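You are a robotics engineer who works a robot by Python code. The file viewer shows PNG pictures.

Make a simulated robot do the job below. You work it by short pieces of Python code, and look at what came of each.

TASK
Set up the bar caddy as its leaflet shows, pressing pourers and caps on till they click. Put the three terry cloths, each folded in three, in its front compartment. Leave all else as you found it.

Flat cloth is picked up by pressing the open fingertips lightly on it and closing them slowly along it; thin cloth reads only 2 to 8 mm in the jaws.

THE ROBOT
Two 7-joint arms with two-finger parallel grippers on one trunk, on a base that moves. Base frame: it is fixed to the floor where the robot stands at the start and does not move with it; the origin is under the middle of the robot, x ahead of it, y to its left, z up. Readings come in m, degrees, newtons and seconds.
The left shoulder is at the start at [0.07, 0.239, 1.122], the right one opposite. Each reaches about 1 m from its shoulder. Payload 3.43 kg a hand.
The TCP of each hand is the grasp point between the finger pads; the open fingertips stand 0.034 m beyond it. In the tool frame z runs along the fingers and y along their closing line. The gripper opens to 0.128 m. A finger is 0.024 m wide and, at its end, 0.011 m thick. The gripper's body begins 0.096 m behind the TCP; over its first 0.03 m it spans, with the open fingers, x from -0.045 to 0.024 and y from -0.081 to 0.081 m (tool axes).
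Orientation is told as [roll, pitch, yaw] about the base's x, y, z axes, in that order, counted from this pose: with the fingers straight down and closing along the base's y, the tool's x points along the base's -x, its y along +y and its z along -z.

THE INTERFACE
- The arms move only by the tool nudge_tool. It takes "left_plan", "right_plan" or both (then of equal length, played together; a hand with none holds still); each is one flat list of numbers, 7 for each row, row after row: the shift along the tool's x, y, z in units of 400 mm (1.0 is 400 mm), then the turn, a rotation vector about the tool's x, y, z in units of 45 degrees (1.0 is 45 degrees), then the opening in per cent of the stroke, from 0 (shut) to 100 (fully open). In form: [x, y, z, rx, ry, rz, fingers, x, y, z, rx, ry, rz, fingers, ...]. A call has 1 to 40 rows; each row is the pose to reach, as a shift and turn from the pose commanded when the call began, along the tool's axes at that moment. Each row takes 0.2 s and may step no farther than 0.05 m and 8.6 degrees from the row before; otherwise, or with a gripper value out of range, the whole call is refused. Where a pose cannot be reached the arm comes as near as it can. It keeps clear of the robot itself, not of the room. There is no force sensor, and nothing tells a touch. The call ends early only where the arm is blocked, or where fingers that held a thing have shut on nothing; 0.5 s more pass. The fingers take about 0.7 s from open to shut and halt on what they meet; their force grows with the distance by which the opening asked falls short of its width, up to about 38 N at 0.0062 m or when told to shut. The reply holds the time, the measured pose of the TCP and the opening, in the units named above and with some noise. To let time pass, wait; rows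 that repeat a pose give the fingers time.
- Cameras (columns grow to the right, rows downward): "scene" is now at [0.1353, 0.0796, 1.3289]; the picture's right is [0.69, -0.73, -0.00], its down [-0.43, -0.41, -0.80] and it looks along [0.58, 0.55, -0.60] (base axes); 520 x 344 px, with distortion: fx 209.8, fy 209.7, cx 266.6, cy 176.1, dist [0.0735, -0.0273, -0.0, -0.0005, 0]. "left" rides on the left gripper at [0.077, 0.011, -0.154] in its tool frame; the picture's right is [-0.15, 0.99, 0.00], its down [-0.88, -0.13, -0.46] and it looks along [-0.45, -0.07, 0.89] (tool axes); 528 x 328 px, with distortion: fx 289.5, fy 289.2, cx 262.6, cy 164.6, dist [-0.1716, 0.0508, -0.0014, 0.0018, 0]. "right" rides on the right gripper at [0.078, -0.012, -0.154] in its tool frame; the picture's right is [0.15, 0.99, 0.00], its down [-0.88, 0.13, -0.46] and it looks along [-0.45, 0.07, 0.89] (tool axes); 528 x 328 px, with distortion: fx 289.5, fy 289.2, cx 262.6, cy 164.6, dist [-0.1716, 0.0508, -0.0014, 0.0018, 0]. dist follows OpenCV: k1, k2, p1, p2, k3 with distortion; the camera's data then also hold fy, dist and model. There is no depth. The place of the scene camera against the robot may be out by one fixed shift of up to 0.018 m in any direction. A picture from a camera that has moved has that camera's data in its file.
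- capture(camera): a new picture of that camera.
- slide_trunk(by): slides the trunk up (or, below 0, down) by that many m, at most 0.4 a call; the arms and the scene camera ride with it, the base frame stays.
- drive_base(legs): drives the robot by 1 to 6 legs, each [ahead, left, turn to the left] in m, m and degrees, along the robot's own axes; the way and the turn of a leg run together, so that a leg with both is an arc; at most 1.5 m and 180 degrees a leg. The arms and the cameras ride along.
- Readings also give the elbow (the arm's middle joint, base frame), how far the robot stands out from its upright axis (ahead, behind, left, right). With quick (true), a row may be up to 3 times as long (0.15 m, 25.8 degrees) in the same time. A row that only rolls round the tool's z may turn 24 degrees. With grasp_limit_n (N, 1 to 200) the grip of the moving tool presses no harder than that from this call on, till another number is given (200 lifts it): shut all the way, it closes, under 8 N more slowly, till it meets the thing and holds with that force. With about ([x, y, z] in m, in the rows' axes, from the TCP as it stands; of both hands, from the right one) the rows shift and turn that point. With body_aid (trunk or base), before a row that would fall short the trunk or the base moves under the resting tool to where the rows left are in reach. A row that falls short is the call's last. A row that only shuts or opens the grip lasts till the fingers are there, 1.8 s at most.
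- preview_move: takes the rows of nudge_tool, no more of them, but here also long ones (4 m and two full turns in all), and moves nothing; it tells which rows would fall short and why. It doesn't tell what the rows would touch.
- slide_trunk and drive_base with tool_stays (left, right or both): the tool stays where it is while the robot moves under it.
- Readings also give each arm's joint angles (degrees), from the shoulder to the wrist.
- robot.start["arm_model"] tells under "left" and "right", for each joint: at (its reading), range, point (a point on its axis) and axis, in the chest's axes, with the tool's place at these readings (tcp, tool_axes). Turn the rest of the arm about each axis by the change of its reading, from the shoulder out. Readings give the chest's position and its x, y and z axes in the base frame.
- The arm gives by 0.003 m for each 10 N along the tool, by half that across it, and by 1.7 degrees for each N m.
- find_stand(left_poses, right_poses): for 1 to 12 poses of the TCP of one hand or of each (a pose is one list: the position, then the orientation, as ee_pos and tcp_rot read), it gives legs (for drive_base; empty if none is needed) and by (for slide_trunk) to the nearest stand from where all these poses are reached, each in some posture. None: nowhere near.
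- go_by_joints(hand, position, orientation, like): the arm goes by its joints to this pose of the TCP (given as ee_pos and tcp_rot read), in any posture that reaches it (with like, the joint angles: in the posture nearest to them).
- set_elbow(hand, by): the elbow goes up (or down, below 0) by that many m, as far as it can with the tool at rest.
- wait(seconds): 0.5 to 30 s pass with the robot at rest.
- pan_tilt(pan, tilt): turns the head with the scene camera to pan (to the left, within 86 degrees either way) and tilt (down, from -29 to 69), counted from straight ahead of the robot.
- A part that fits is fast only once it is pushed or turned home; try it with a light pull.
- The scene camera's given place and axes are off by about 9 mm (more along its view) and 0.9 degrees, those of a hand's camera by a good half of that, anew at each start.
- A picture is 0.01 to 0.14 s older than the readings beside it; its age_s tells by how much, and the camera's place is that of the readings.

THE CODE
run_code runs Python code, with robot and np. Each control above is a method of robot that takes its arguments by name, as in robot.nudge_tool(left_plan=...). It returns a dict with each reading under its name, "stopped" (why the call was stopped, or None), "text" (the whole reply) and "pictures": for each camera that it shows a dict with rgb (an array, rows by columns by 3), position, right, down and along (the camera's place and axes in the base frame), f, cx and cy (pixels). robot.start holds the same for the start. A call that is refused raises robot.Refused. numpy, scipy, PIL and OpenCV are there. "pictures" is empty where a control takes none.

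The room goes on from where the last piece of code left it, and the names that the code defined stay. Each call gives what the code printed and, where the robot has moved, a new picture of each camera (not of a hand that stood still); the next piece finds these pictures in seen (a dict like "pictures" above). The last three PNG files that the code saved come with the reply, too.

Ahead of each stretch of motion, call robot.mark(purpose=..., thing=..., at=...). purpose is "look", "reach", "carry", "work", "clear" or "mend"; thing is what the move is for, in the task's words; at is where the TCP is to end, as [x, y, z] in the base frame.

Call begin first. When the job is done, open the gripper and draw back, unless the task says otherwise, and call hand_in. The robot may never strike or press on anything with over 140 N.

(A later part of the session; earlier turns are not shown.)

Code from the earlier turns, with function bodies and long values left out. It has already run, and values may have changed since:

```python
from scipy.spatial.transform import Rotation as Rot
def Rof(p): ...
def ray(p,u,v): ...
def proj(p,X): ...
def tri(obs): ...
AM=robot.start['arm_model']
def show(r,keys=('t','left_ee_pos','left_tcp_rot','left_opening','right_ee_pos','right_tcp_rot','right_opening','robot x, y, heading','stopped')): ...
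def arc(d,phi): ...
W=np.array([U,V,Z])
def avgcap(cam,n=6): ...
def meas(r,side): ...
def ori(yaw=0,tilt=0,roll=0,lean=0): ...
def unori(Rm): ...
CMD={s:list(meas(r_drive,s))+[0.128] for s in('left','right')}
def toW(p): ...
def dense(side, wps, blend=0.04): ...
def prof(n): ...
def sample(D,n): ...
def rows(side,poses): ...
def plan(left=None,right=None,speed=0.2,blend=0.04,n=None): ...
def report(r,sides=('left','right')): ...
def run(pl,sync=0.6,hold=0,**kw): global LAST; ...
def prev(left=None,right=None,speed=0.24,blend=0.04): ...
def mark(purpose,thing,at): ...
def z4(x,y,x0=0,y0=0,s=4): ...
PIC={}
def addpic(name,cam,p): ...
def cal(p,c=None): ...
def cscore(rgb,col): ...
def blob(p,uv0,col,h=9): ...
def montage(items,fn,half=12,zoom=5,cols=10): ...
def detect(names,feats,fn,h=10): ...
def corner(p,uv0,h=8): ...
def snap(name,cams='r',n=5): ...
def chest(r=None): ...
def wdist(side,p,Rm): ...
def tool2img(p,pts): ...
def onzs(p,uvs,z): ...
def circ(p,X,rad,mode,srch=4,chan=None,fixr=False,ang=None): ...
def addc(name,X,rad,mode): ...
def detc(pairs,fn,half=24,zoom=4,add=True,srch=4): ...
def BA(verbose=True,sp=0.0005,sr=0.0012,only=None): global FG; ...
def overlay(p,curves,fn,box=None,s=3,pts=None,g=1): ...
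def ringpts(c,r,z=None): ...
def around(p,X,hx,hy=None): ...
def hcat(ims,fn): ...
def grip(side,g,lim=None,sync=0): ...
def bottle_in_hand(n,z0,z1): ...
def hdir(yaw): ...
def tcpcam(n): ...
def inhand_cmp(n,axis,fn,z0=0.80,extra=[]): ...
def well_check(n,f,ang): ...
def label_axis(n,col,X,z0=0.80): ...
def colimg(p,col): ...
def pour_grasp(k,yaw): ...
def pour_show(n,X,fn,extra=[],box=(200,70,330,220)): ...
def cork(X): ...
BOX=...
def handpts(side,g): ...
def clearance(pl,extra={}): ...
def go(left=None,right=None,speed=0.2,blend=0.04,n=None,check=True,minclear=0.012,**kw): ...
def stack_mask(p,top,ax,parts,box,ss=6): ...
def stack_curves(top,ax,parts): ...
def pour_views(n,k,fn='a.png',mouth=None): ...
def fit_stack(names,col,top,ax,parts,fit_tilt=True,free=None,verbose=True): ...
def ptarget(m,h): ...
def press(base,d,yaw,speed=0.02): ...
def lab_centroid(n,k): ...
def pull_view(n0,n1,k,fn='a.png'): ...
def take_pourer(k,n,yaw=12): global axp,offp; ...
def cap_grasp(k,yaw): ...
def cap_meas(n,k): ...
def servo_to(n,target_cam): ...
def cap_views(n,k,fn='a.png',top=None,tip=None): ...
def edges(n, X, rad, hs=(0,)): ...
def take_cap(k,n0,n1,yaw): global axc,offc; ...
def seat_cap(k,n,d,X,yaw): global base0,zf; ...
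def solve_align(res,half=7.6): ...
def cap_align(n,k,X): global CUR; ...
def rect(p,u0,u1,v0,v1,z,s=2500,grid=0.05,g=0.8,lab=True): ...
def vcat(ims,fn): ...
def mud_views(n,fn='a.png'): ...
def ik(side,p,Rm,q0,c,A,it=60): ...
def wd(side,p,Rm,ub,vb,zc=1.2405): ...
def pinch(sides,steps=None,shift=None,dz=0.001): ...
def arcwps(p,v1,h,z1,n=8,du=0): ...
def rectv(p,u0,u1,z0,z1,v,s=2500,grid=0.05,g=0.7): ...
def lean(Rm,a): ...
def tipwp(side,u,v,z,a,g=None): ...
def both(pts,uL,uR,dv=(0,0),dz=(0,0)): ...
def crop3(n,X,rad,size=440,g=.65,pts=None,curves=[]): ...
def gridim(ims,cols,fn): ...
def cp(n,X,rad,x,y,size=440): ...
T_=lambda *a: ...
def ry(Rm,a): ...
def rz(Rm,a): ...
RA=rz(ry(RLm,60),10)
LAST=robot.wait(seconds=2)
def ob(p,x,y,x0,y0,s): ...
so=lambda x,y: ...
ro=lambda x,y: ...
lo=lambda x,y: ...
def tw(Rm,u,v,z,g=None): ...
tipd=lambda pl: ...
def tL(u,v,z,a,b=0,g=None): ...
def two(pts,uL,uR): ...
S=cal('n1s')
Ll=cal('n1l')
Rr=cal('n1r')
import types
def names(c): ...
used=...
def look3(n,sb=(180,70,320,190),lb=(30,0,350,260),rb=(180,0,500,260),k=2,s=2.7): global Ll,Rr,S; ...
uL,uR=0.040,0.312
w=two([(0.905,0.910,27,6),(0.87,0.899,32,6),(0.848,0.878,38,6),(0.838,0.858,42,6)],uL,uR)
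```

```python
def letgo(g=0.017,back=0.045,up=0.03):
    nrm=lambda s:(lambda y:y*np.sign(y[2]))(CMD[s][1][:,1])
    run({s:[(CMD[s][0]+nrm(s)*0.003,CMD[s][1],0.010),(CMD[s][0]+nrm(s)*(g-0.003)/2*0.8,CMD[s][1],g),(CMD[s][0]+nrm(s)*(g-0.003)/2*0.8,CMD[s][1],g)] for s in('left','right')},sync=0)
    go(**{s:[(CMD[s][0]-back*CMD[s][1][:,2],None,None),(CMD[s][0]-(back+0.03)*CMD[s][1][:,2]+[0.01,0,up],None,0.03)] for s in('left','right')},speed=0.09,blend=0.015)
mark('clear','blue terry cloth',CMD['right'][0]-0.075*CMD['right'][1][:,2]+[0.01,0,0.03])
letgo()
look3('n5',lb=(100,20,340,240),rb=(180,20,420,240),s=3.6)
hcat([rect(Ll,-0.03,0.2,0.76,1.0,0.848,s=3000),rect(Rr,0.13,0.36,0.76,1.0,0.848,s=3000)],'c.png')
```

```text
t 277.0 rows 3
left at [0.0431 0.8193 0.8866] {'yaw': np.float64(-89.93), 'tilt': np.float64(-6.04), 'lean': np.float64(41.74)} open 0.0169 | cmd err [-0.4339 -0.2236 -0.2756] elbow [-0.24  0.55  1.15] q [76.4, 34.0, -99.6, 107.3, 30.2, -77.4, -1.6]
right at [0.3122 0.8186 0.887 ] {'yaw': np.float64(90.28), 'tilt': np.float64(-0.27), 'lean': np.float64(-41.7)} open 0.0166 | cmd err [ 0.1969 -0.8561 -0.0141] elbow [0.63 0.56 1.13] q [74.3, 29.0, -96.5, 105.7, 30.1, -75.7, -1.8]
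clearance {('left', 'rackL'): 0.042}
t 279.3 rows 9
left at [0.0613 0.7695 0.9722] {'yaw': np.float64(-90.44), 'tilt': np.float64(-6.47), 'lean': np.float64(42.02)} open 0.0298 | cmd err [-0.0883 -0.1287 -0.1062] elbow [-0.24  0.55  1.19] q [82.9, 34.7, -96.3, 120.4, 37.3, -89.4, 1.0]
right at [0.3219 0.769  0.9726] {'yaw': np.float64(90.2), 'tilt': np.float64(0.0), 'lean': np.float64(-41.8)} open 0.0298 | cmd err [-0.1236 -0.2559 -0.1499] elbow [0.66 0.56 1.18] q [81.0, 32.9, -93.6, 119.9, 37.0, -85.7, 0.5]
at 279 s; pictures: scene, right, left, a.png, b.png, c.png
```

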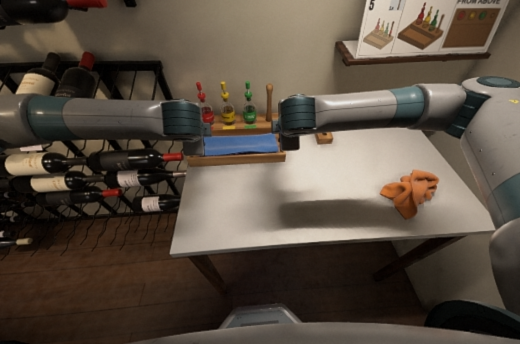

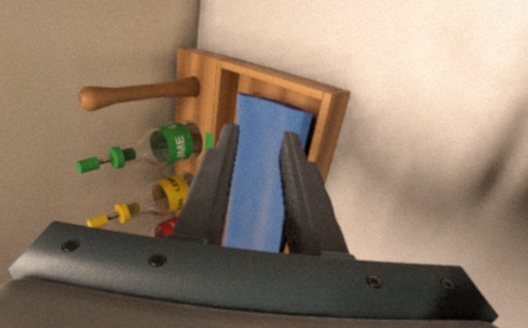

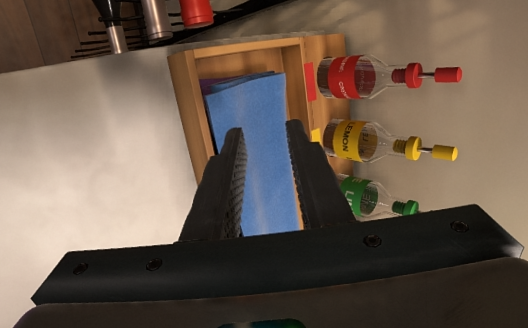

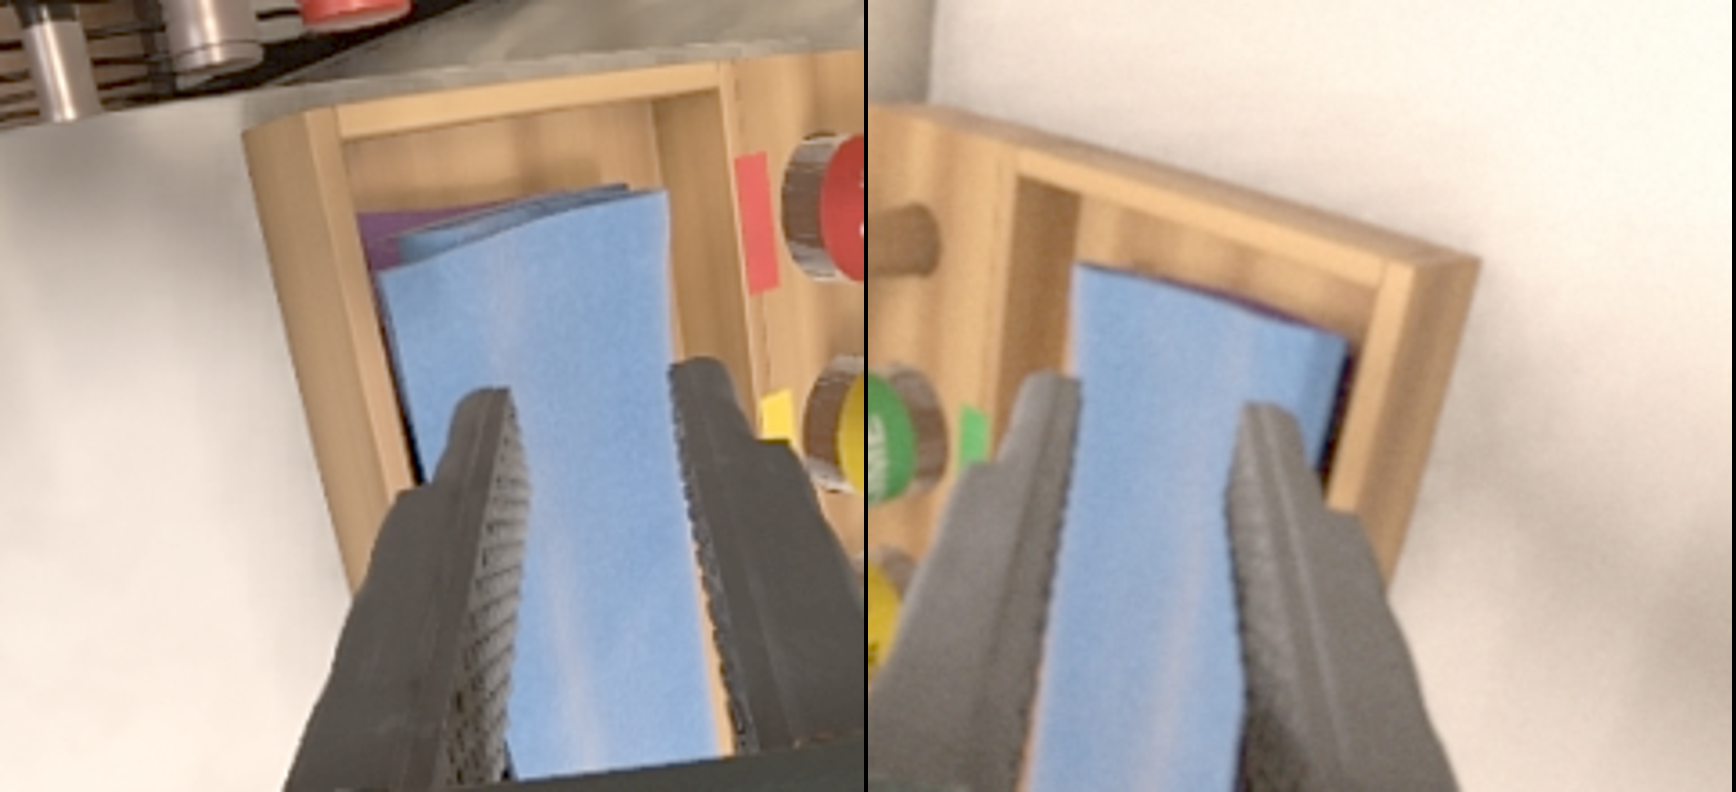

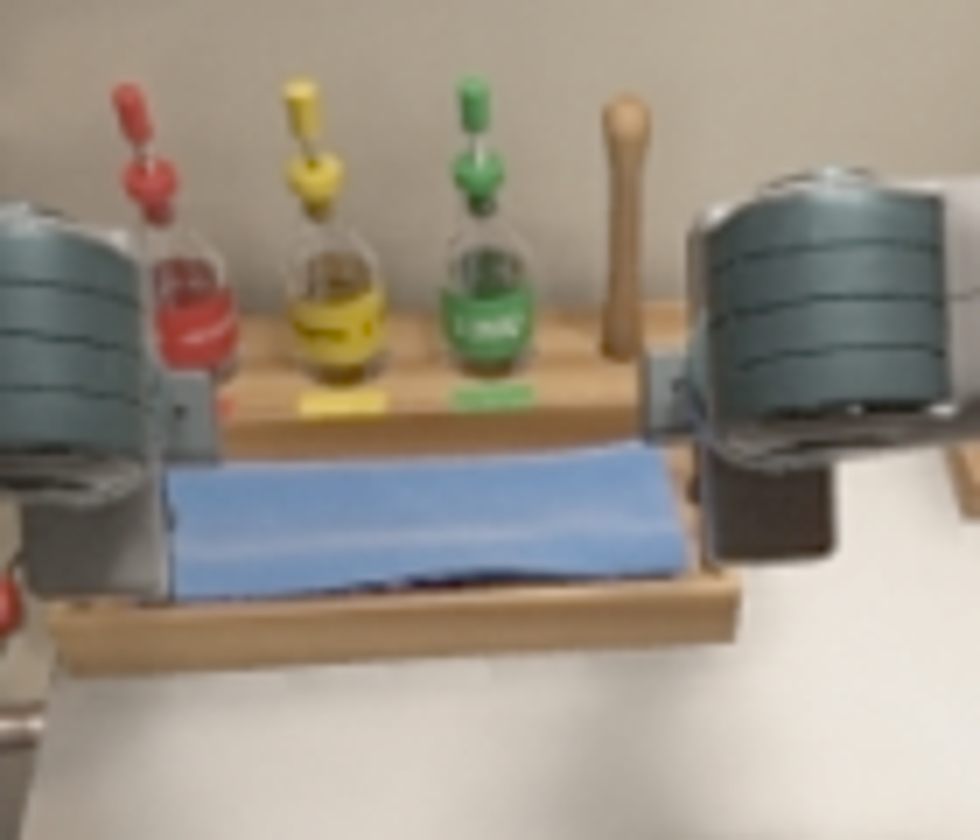

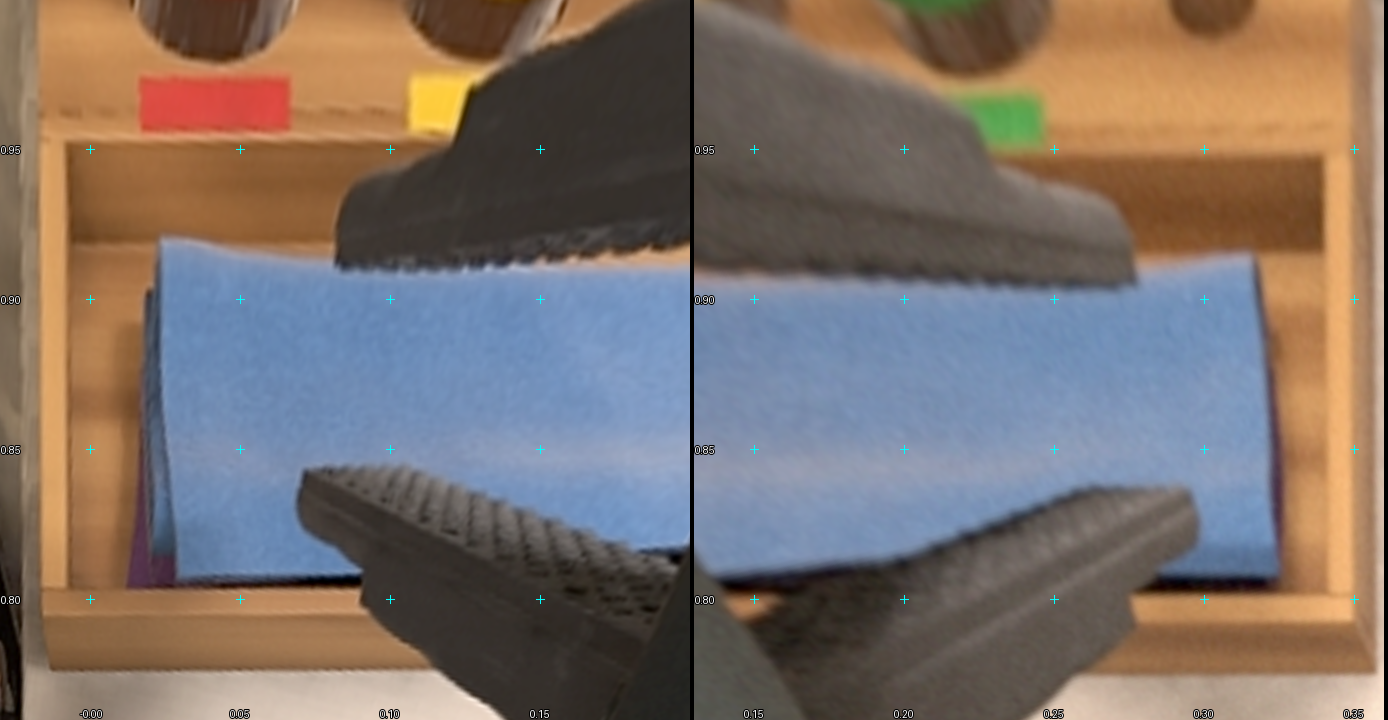

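```python
Xo=np.array([0.74,0.60,0.81])
good=[]
for n in PIC:
    try:
        p=cal(n);c=(Xo-p['position'])@Rof(p)
        if c[2]<0.05: continue
        q=proj(p,[Xo])[0]
        if 20<q[0]<500 and 15<q[1]<310:
            x,y=int(q[0]),int(q[1]);px=p['rgb'][max(0,y-6):y+6,max(0,x-6):x+6].reshape(-1,3).mean(0)
            if px[0]>1.5*px[2] and px[0]>1.25*px[1]: good.append((round(float(np.linalg.norm(c)),2),n))
    except Exception as e: pass
print(sorted(good))
hcat([rect('m2r',0.61,0.89,0.48,0.73,0.808,s=3200,g=.7),rect('m0r',0.61,0.89,0.48,0.73,0.808,s=3200,g=.7)],'a.png')
hcat([rect('n5s',0.61,0.89,0.48,0.73,0.808,s=3200,g=.7),overlay(cal('m7l'),[],None,(180,0,310,70),7,g=.8)],'b.png')
```

```text
[(0.26, 'k1r'), (0.26, 'm0r'), (0.26, 'm1r'), (0.29, 'm2r'), (0.32, 'k0r'), (0.5, 'm8l'), (0.54, 'm7l'), (0.62, 'm3l'), (0.62, 'm4l'), (0.62, 'm5l'), (0.62, 'm6l'), (0.77, 'Ls'), (0.77, 'Ms'), (0.77, 'Qs'), (0.77, 'Ts'), (0.77, 'c0s'), (0.77, 'e0s'), (0.77, 'e6s'), (0.77, 'f0s'), (0.77, 'f2s'), (0.77, 'g0s'), (0.87, 'h0s'), (0.87, 'h2s'), (0.87, 'h3s'), (0.87, 'h4s'), (0.87, 'i1s'), (0.87, 'i2s'), (0.87, 'i3s'), (0.87, 'j0s'), (0.87, 'j1s'), (0.87, 'j2s'), (0.87, 'k0s'), (0.87, 'm0s'), (0.87, 'm2s'), (0.87, 'm3s'), (0.87, 'm4s'), (0.87, 'm5s'), (0.87, 'm6s'), (0.87, 'm7s'), (0.87, 'm8s'), (0.87, 'm9s'), (0.87, 'n0s'), (0.87, 'n1s'), (0.87, 'n2s'), (0.87, 'n3s'), (0.87, 'n4s'), (0.87, 'n5s'), (0.88, 'Bs')]
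at 279 s; pictures: a.png, b.png
```

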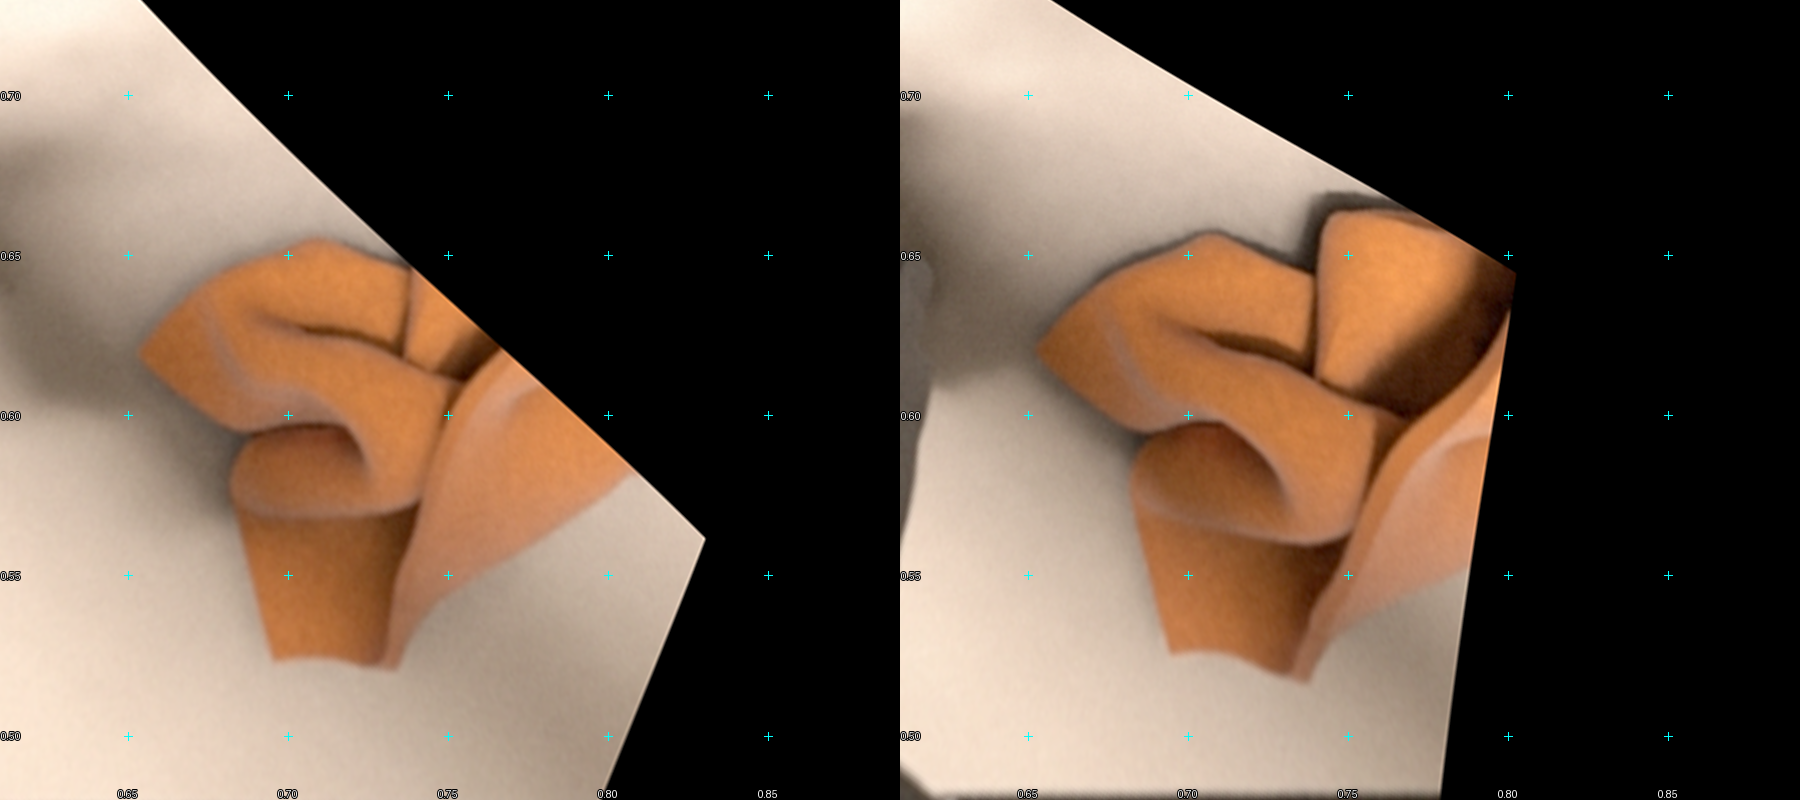

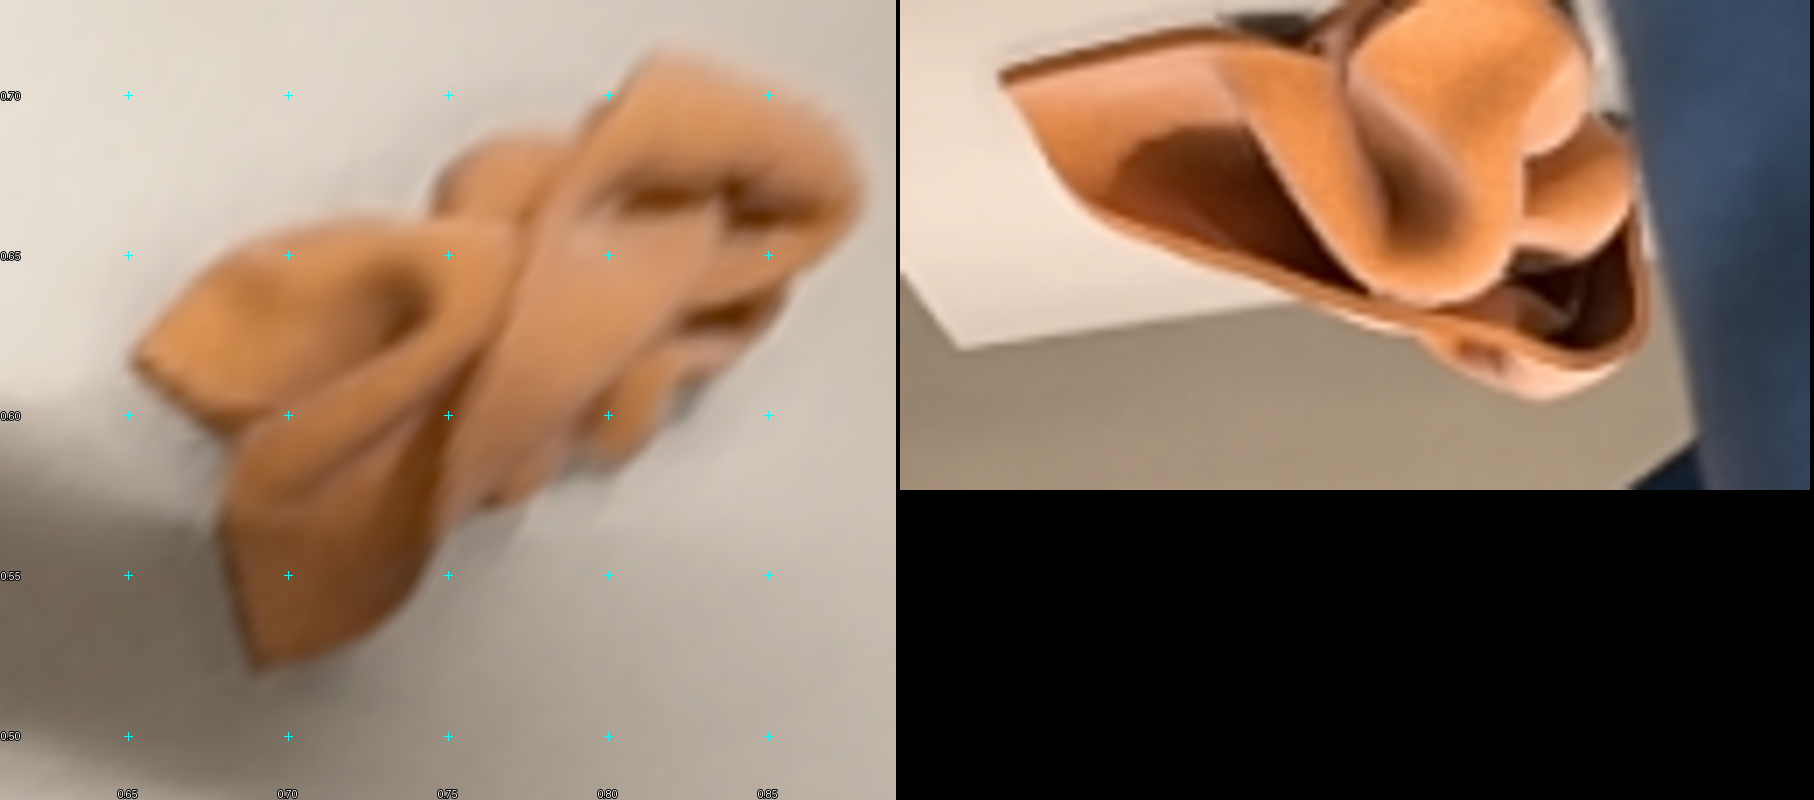

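```python
XB=np.array([0.715,0.54,0.815])
hcat([crop3(n,XB,0.06,size=590,g=.7) for n in ('m0r','m2r','k0r')],'a.png')
hcat([crop3(n,XB,0.06,size=590,g=.7) for n in ('m6l','m8l','n5s')],'b.png')
hcat([overlay(cal('m6l'),[],None,None,1.7,g=.45),overlay(cal('m2r'),[],None,None,1.7,g=.45)],'c.png')
```

```text
at 279 s; pictures: a.png, b.png, c.png
```

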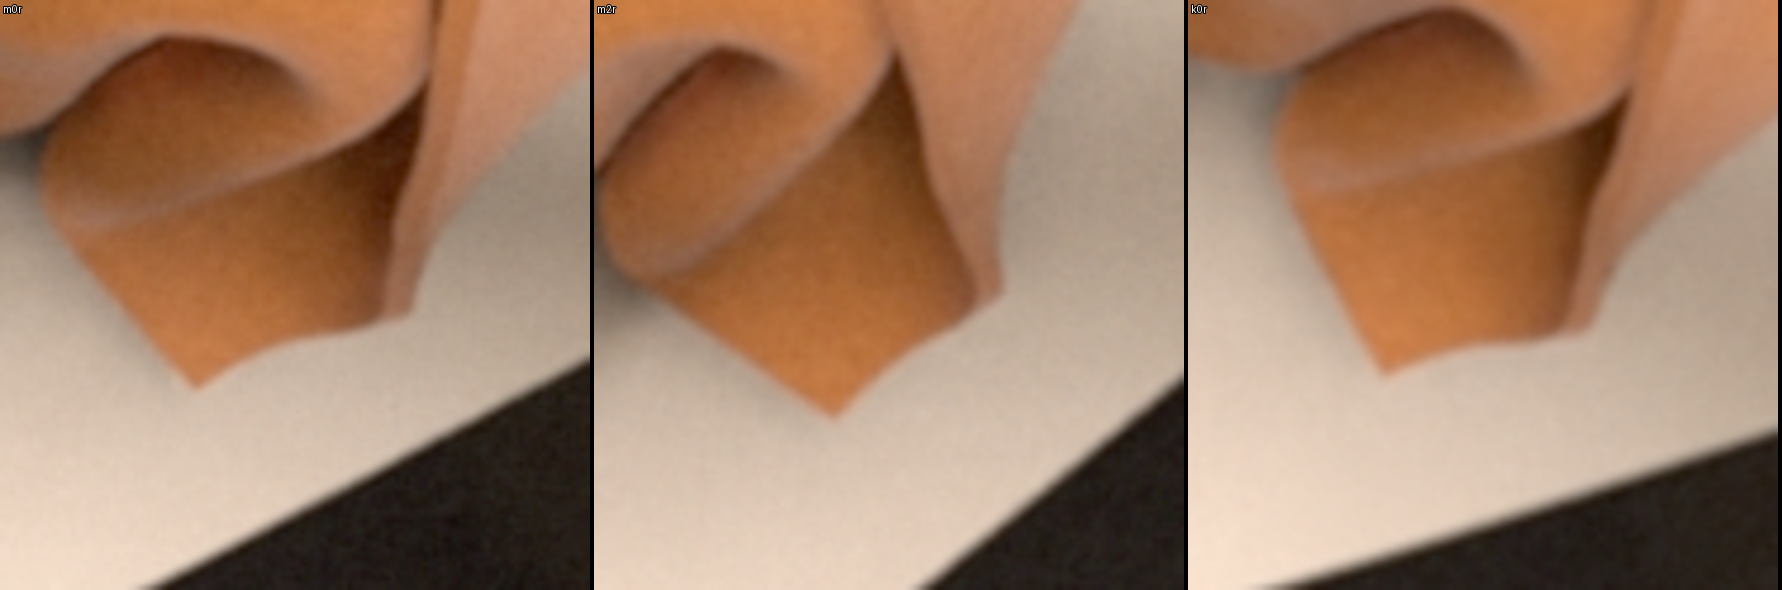

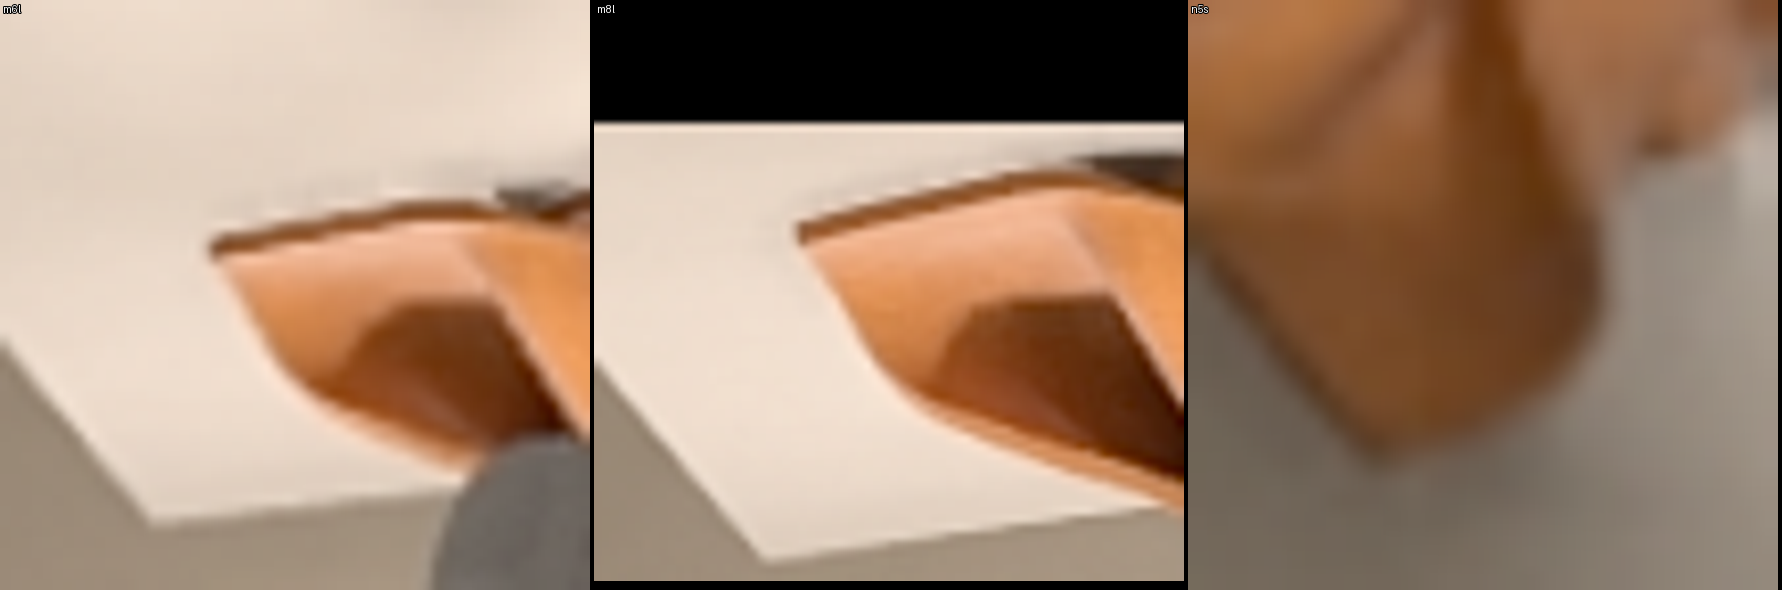

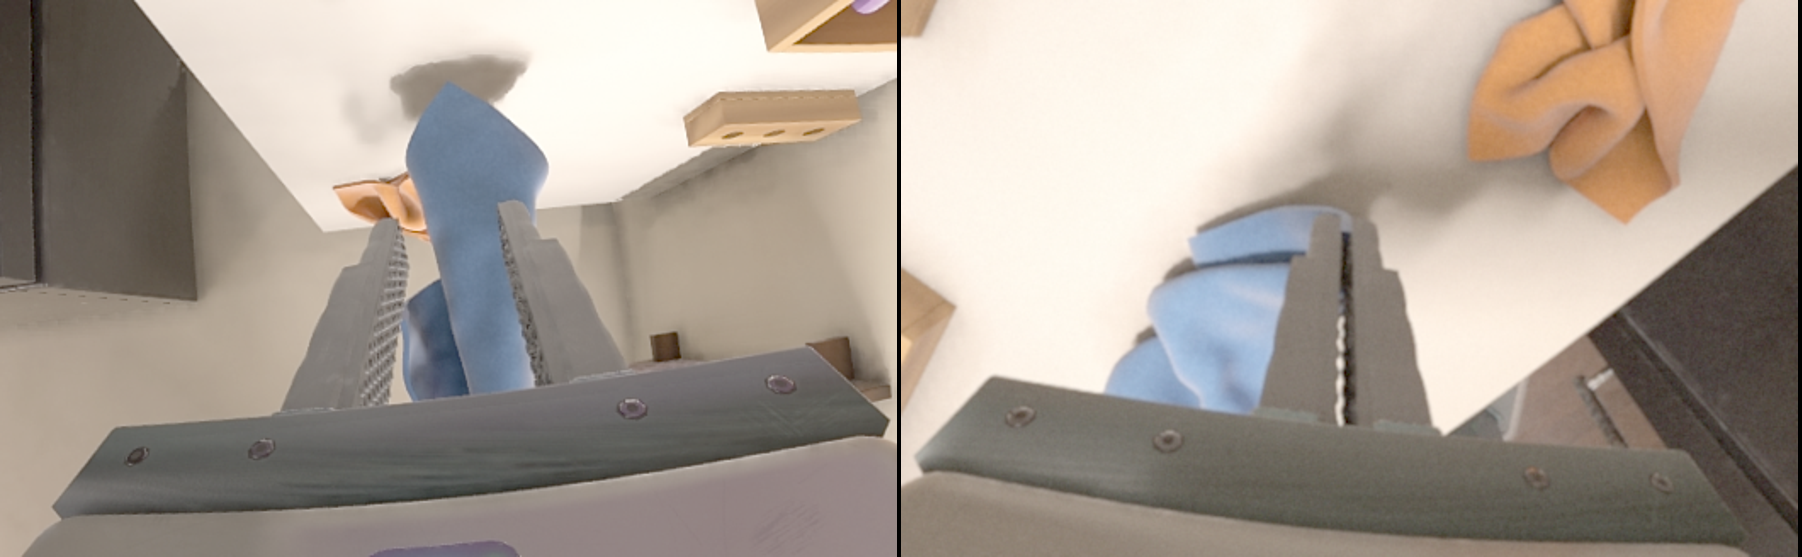

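```python
P6=cal('m6l');P7=cal('m7l');P8=cal('m8l');P2=cal('m2r');P0=cal('m0l')
c6=lambda x,y:ob(P6,x,y,0,0,1.7)
for nm,o_ in (('back top',c6(196,299)),('front top',c6(42,287)),('back low',c6(184,70))):
    o,d=ray(*o_);print(nm,[(o+d*(u-o[0])/d[0]).round(3) for u in (0.6,0.7,0.8,0.9,1.0,1.1)])
print(tri([c6(196,299),(P7,107,102)]))
hcat([overlay(P7,[],None,None,1.7,g=.4),overlay(P0,[],None,None,1.7,g=.4)],'a.png')
hcat([overlay(cal('m2l'),[],None,None,1.7,g=.4),overlay(cal('m4r'),[],None,None,1.7,g=.4)],'b.png')
C=lambda n,x,y:cp(n,XB,0.06,x,y,size=590)
C=lambda n,x,y:cp(n,XB,0.06,x%594,y,size=590)
print('B',tri([C('m0r',196,389),C('m2r',835,418),C('k0r',1386,376),C('m8l',803,243),C('m6l',214,258)]))
print('bend',tri([C('m0r',385,316),C('m2r',975,300),C('k0r',1568,329),C('m8l',895,385),C('n5s',1590,330)]))
print('e2',tri([C('m0r',75,235),C('m2r',650,282),C('m8l',1050,190)]))
```

```text
back top [array([0.6  , 0.393, 0.924]), array([0.7  , 0.353, 0.915]), array([0.8  , 0.313, 0.906]), array([0.9  , 0.273, 0.897]), array([1.   , 0.233, 0.888]), array([1.1  , 0.193, 0.88 ])]
front top [array([0.6  , 0.235, 0.894]), array([0.7  , 0.162, 0.878]), array([0.8  , 0.088, 0.863]), array([0.9  , 0.014, 0.847]), array([ 1.   , -0.06 ,  0.832]), array([ 1.1  , -0.134,  0.817])]
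back low [array([0.6  , 0.394, 0.692]), array([0.7  , 0.354, 0.633]), array([0.8  , 0.315, 0.574]), array([0.9  , 0.275, 0.515]), array([1.   , 0.235, 0.456]), array([1.1  , 0.196, 0.397])]
(array([1.3579, 0.0898, 0.8589]), [0.0025, 0.0025])
B (array([0.695 , 0.5254, 0.8092]), [0.001, 0.0011, 0.0001, 0.0005, 0.0004])
bend (array([0.7243, 0.5355, 0.8251]), [0.0011, 0.0006, 0.0008, 0.0032, 0.0033])
e2 (array([0.6848, 0.5708, 0.8087]), [0.0009, 0.0011, 0.0019])
at 279 s; pictures: a.png, b.png
```

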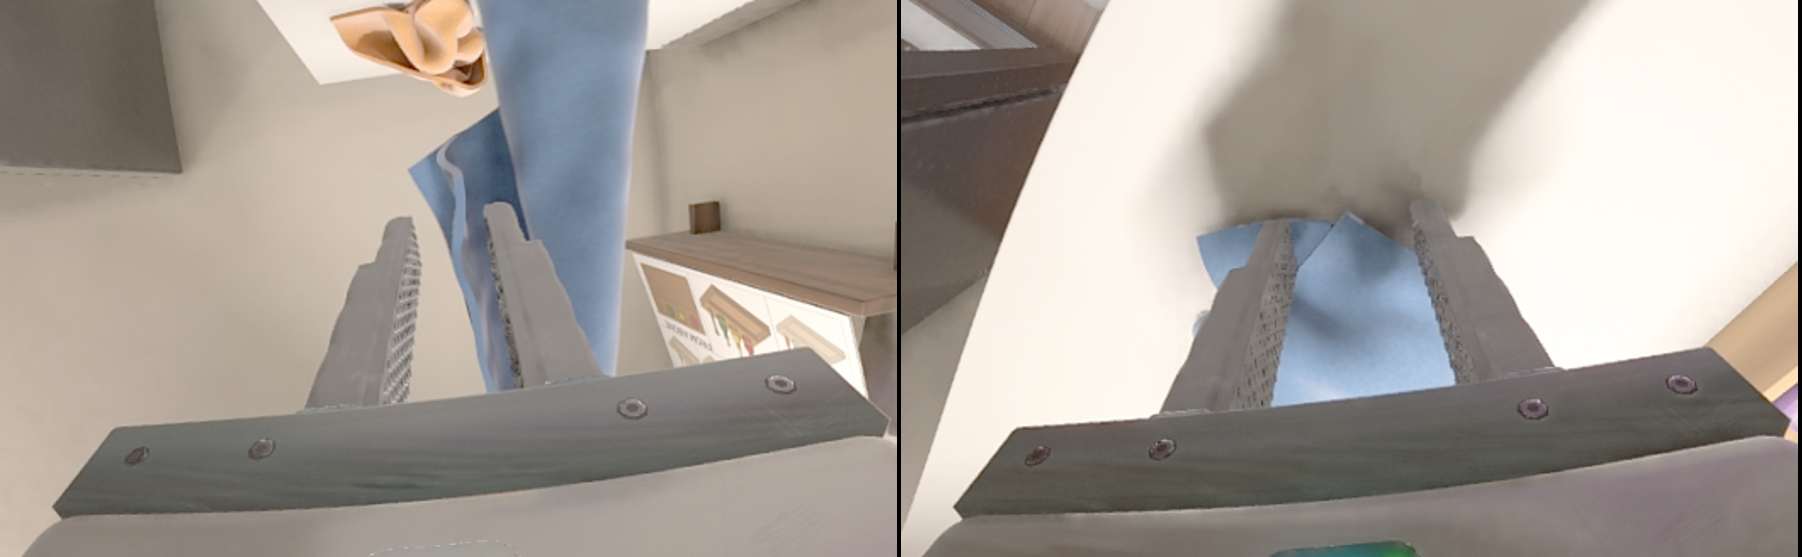

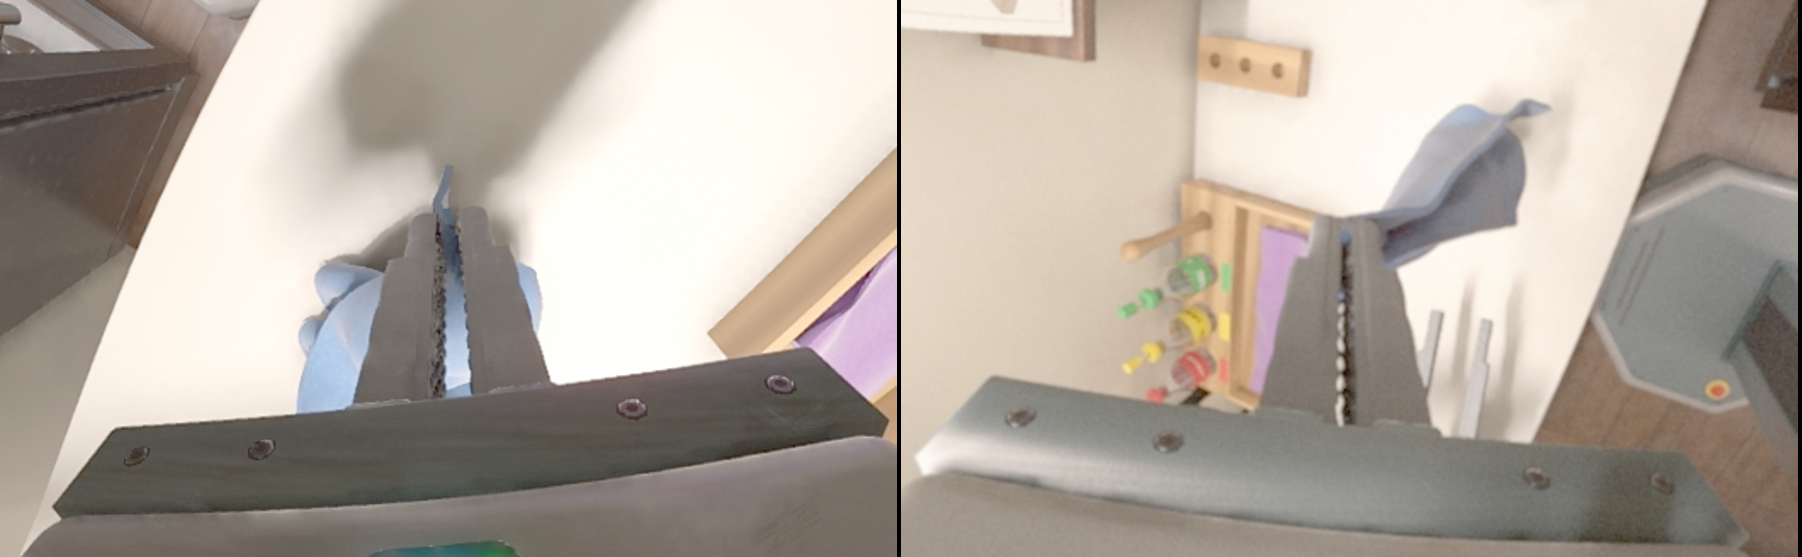

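```python
BOX['cooler']=([0.75,-1,0],[1.5,0.13,0.88])
def mk(zd,xd):
    z=np.array(zd,float);z/=np.linalg.norm(z);x=np.array(xd,float);x-=z*(x@z);x/=np.linalg.norm(x);return np.c_[x,np.cross(z,x),z]
ph=np.radians(22)
RB=mk([-0.2*np.cos(ph),0.98*np.cos(ph),-np.sin(ph)],[-0.5,-0.1,-0.866]);print(RB)
yl=RB[:,1]*np.sign(RB[0,1]);print('towards lower finger',yl)
def poseB(edge,g):
    # edge: lower edge of the lower finger's pad, at the fingertip
    return (np.array(edge)-0.012*RB[:,0]-g/2*yl-0.034*RB[:,2],RB,g)
TAB={'table':([-0.028,0.468,0.75],[0.95,1.03,0.801])}
for e,g in (((0.727,0.548,0.809),0.034),((0.702,0.546,0.809),0.003)):
    q=poseB(e,g);Q=q[0]+handpts('right',g)@RB.T;print(q[0],wdist('right',q[0],RB),'min z over table',Q[Q[:,1]>0.46][:,2].min(),np.sort(Q[:,2])[:6],clearance({'right':[q]},TAB))
qB=poseB((0.727,0.548,0.809),0.034)
pre=(qB[0]-0.045*RB[:,2]+[0,0,0.004],RB,0.034)
from scipy.spatial.transform import Slerp
def sl(A,B,t): return Slerp([0,1],Rot.from_matrix([A,B]))(t).as_matrix()
wr=[((0.62,0.62,0.95),sl(CMD['right'][1],RB,0.6),0.034),(pre[0]-0.01*RB[:,2]+[0,0,0.03],sl(CMD['right'][1],RB,0.97),0.034),pre]
wl=[((0.20,0.65,0.98),sl(CMD['left'][1],RA,0.55),0.03),((0.30,0.59,0.97),RA,0.03)]
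prev(left=wl,right=wr)
pl=plan(wl,wr,0.22);print([round(wdist('right',p,R_),3) for p,R_,g in pl['right']]);print(clearance(pl,TAB))
```

```text
[[-0.4624 -0.8671 -0.1854]
 [-0.417   0.0281  0.9085]
 [-0.7825  0.4974 -0.3745]]
towards lower finger [ 0.8671 -0.0281 -0.4974]
[0.7241 0.5226 0.8396] 0.4571152539870334 min z over table 0.803528841881385 [0.7948 0.8035 0.809  0.8098 0.8118 0.8126] {('right', 'table'): 0.003}
[0.7126 0.5202 0.8319] 0.4539925206877491 min z over table 0.8035288418813848 [0.7871 0.8021 0.8035 0.8049 0.809  0.809 ] {('right', 'table'): 0.003}
every row is in reach
[np.float64(0.445), np.float64(0.432), np.float64(0.412), np.float64(0.391), np.float64(0.374), np.float64(0.361), np.float64(0.352), np.float64(0.349), np.float64(0.35), np.float64(0.355), np.float64(0.361), np.float64(0.366), np.float64(0.372), np.float64(0.381), np.float64(0.393), np.float64(0.408), np.float64(0.422), np.float64(0.435), np.float64(0.44)]
{('right', 'table'): 0.023}
at 279 s; pictures: scene
```

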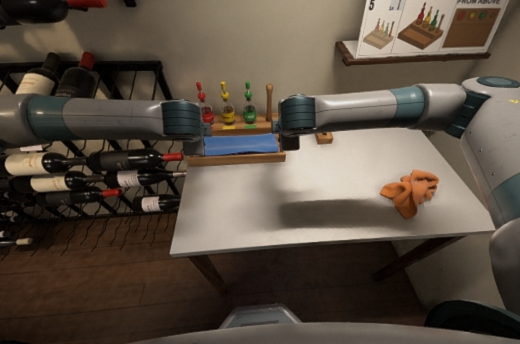

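```python
mark('reach','orange terry cloth',pre[0])
go(left=wl,right=wr,speed=0.22)
snap('o0','rs',3);Rr=cal('o0r');S=cal('o0s')
Bp=np.array([0.695,0.5254,0.8092])
def padrect(q,side=1,g=None):
    p,Rm,g0=q;g=g0 if g is None else g
    return np.array([p+Rm@np.array([x,side*g/2,z]) for x,z in((-.012,0.01),(-.012,.034),(.012,.034),(.012,0.01))])
overlay(Rr,[padrect(qB,1),padrect(qB,-1)],'a.png',(130,20,400,240),4,g=.6,pts=[Bp,[0.7243,0.5355,0.8251]])
overlay(S,[],'b.png',(360,150,480,270),7,g=.6)
```

```text
!!! t: 286.6
left_ee_pos: [0.4568, 0.4928, 0.9777]
left_tcp_rot: [16.9, -42.3, -21.0]
left_opening: 0.0298
left_joint angles: [68.1, 35.2, -81.0, 129.3, 51.6, -58.2, 13.8]
left_elbow: [-0.031, 0.586, 1.108]
right_ee_pos: [0.8267, 0.2769, 0.9313]
right_tcp_rot: [6.5, -60.1, 76.3]
right_opening: 0.0329
right_joint angles: [-33.7, 41.4, 32.2, 133.4, 59.7, -47.3, -3.8]
right_elbow: [0.709, -0.243, 0.967]
left joints allow a turn about the tool's z of: [280.0, -210.0]
right joints allow a turn about the tool's z of: [220.0, -230.0]
trunk travel left (down, up): [-0.72, 0.22]
robot x, y, heading: [0.2405, 0.0276, 68.3]
stands out: [0.55, 0.3, 0.53, 0.62]
chest position: [0.2433, 0.0322, 1.2399]
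chest axes: [[0.3731, 0.9278, -0.0025], [-0.9278, 0.3731, 0.0008], [0.0017, 0.002, 1.0]]
head pan, tilt: [-5.1, 52.0]
stopped in row 15 (right hand): the arm was blocked; the commanded pose is now the measured one
t 286.6 rows 19
left at [0.2389 0.628  0.9777] {'yaw': np.float64(-77.44), 'tilt': np.float64(43.56), 'lean': np.float64(12.42)} open 0.0298 | cmd err [0. 0. 0.] elbow [-0.25  0.53  1.11] q [68.1, 35.2, -81.0, 129.3, 51.6, -58.2, 13.8]
right at [0.6628 0.5664 0.9313] {'yaw': np.float64(13.94), 'tilt': np.float64(60.26), 'lean': np.float64(3.23)} open 0.0329 | cmd err [0. 0. 0.] elbow [0.75 0.04 0.97] q [-33.7, 41.4, 32.2, 133.4, 59.7, -47.3, -3.8]
at 287 s; pictures: scene, right, left, a.png, b.png
```

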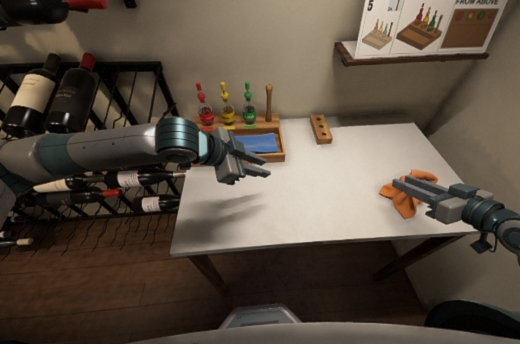

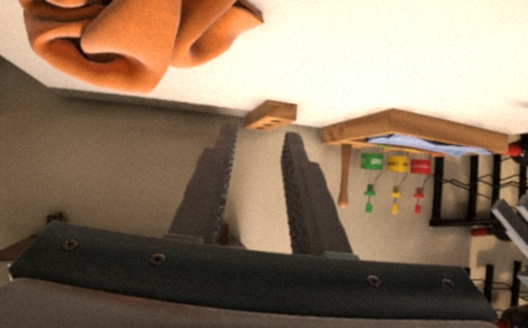

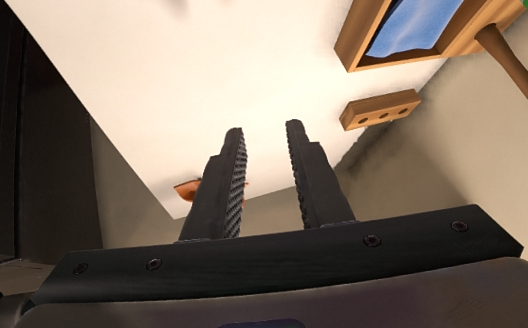

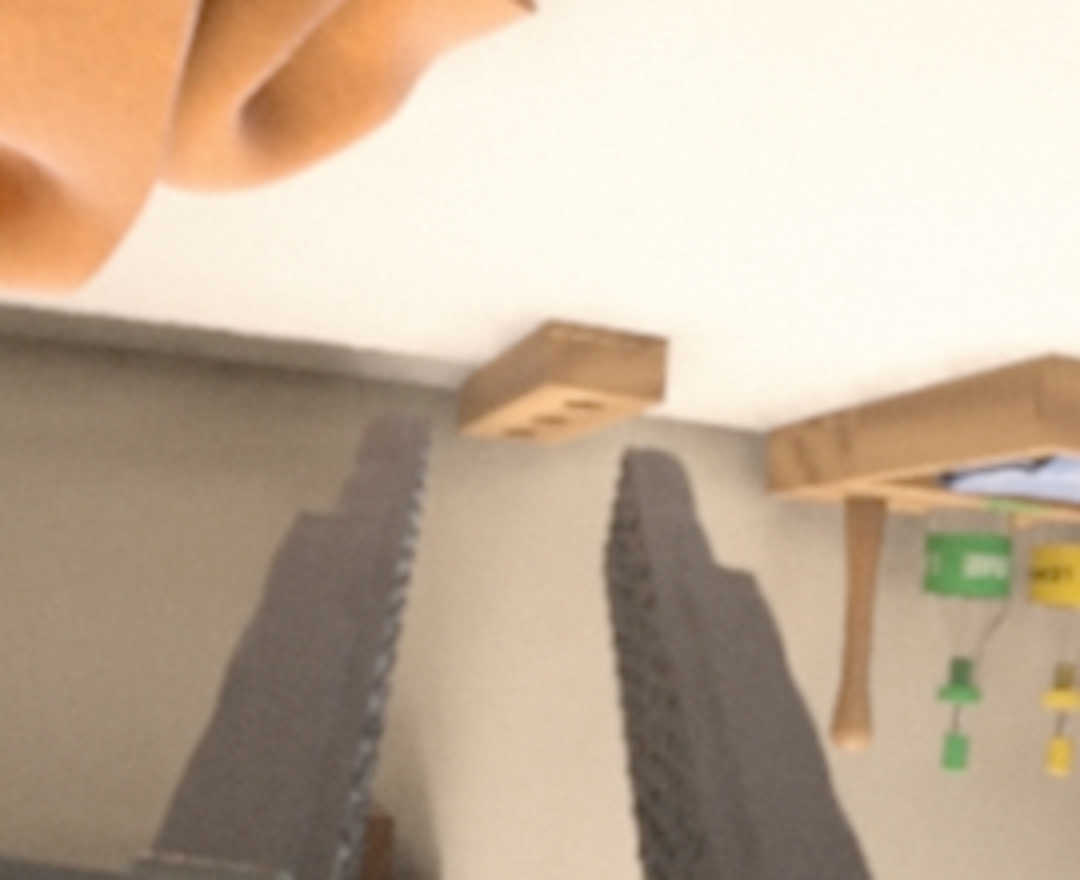

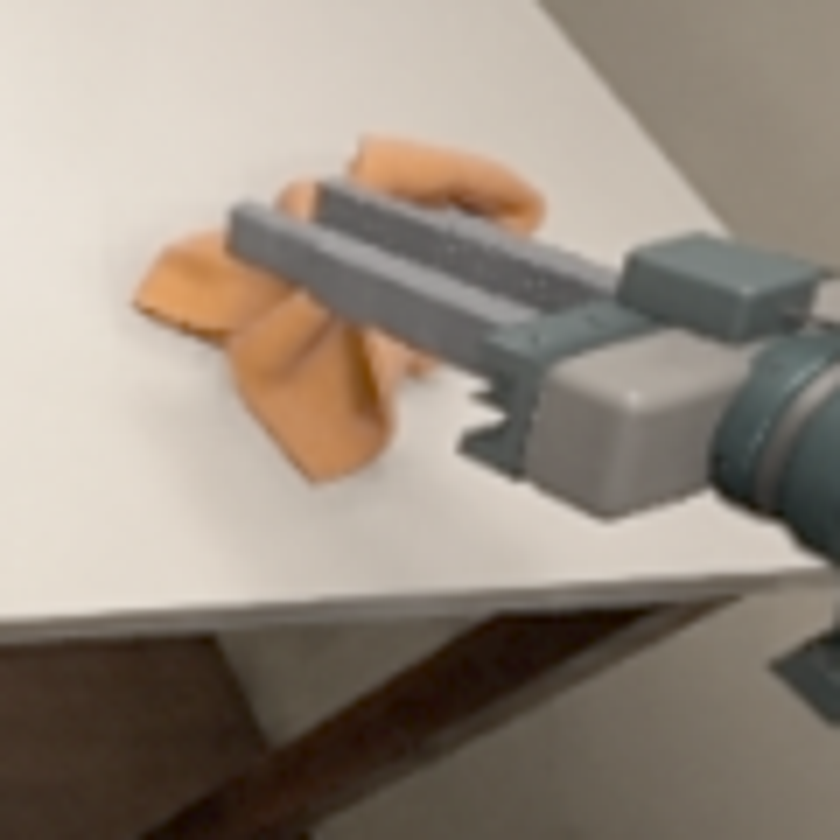

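```python
snap('o1','l',3);P1=cal('o1l')
hcat([overlay(P1,[],None,(0,100,200,328),4,g=.35),overlay(P6,[],None,(0,0,200,228),4,g=.35)],'a.png')
c,A=chest();sh=c+A@np.array(AM['right']['point'][1]);el=W@np.array(LAST['right_elbow']);p,Rm=meas(LAST,'right');wr_=p-0.236*Rm[:,2]
print(sh,el,wr_,np.linalg.norm(el-sh),np.linalg.norm(el-wr_))
def circ(wr_,l1=np.linalg.norm(el-sh),l2=np.linalg.norm(el-wr_)):
    d=np.linalg.norm(wr_-sh);a=(wr_-sh)/d;x=(l1*l1-l2*l2+d*d)/2/d;r=np.sqrt(l1*l1-x*x);e1=np.array([0,0,1.])-a*a[2];e1/=np.linalg.norm(e1);e2=np.cross(a,e1)
    for t in range(-180,180,20): print(t,(sh+a*x+r*(np.cos(np.radians(t))*e1+np.sin(np.radians(t))*e2)).round(2))
circ(wr_);print();circ(qB[0]-0.236*RB[:,2])
```

```text
[0.455  0.1882 1.2396] [0.7484 0.0403 0.967 ] [0.7186 0.3691 1.0482] 0.426946931049738 0.3400335264709224
-180 [0.51 0.23 0.82]
-160 [0.46 0.32 0.84]
-140 [0.43 0.42 0.88]
-120 [0.42 0.51 0.96]
-100 [0.44 0.57 1.05]
-80 [0.49 0.6  1.15]
-60 [0.56 0.6  1.24]
-40 [0.64 0.57 1.31]
-20 [0.72 0.5  1.36]
0 [0.79 0.42 1.38]
20 [0.84 0.32 1.36]
40 [0.87 0.22 1.31]
60 [0.88 0.14 1.24]
80 [0.86 0.07 1.15]
100 [0.81 0.04 1.05]
120 [0.74 0.04 0.96]
140 [0.66 0.08 0.88]
160 [0.58 0.14 0.84]

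-180 [0.47 0.19 0.81]
-160 [0.44 0.29 0.83]
-140 [0.44 0.39 0.86]
-120 [0.47 0.47 0.92]
-100 [0.52 0.53 1.  ]
-80 [0.59 0.56 1.07]
-60 [0.66 0.55 1.14]
-40 [0.74 0.51 1.2 ]
-20 [0.8  0.43 1.24]
0 [0.85 0.34 1.26]
20 [0.88 0.24 1.24]
40 [0.88 0.14 1.2 ]
60 [0.85 0.06 1.14]
80 [0.8  0.   1.07]
100 [ 0.73 -0.02  1.  ]
120 [ 0.66 -0.01  0.92]
140 [0.58 0.03 0.86]
160 [0.52 0.1  0.83]
at 287 s; pictures: a.png
```

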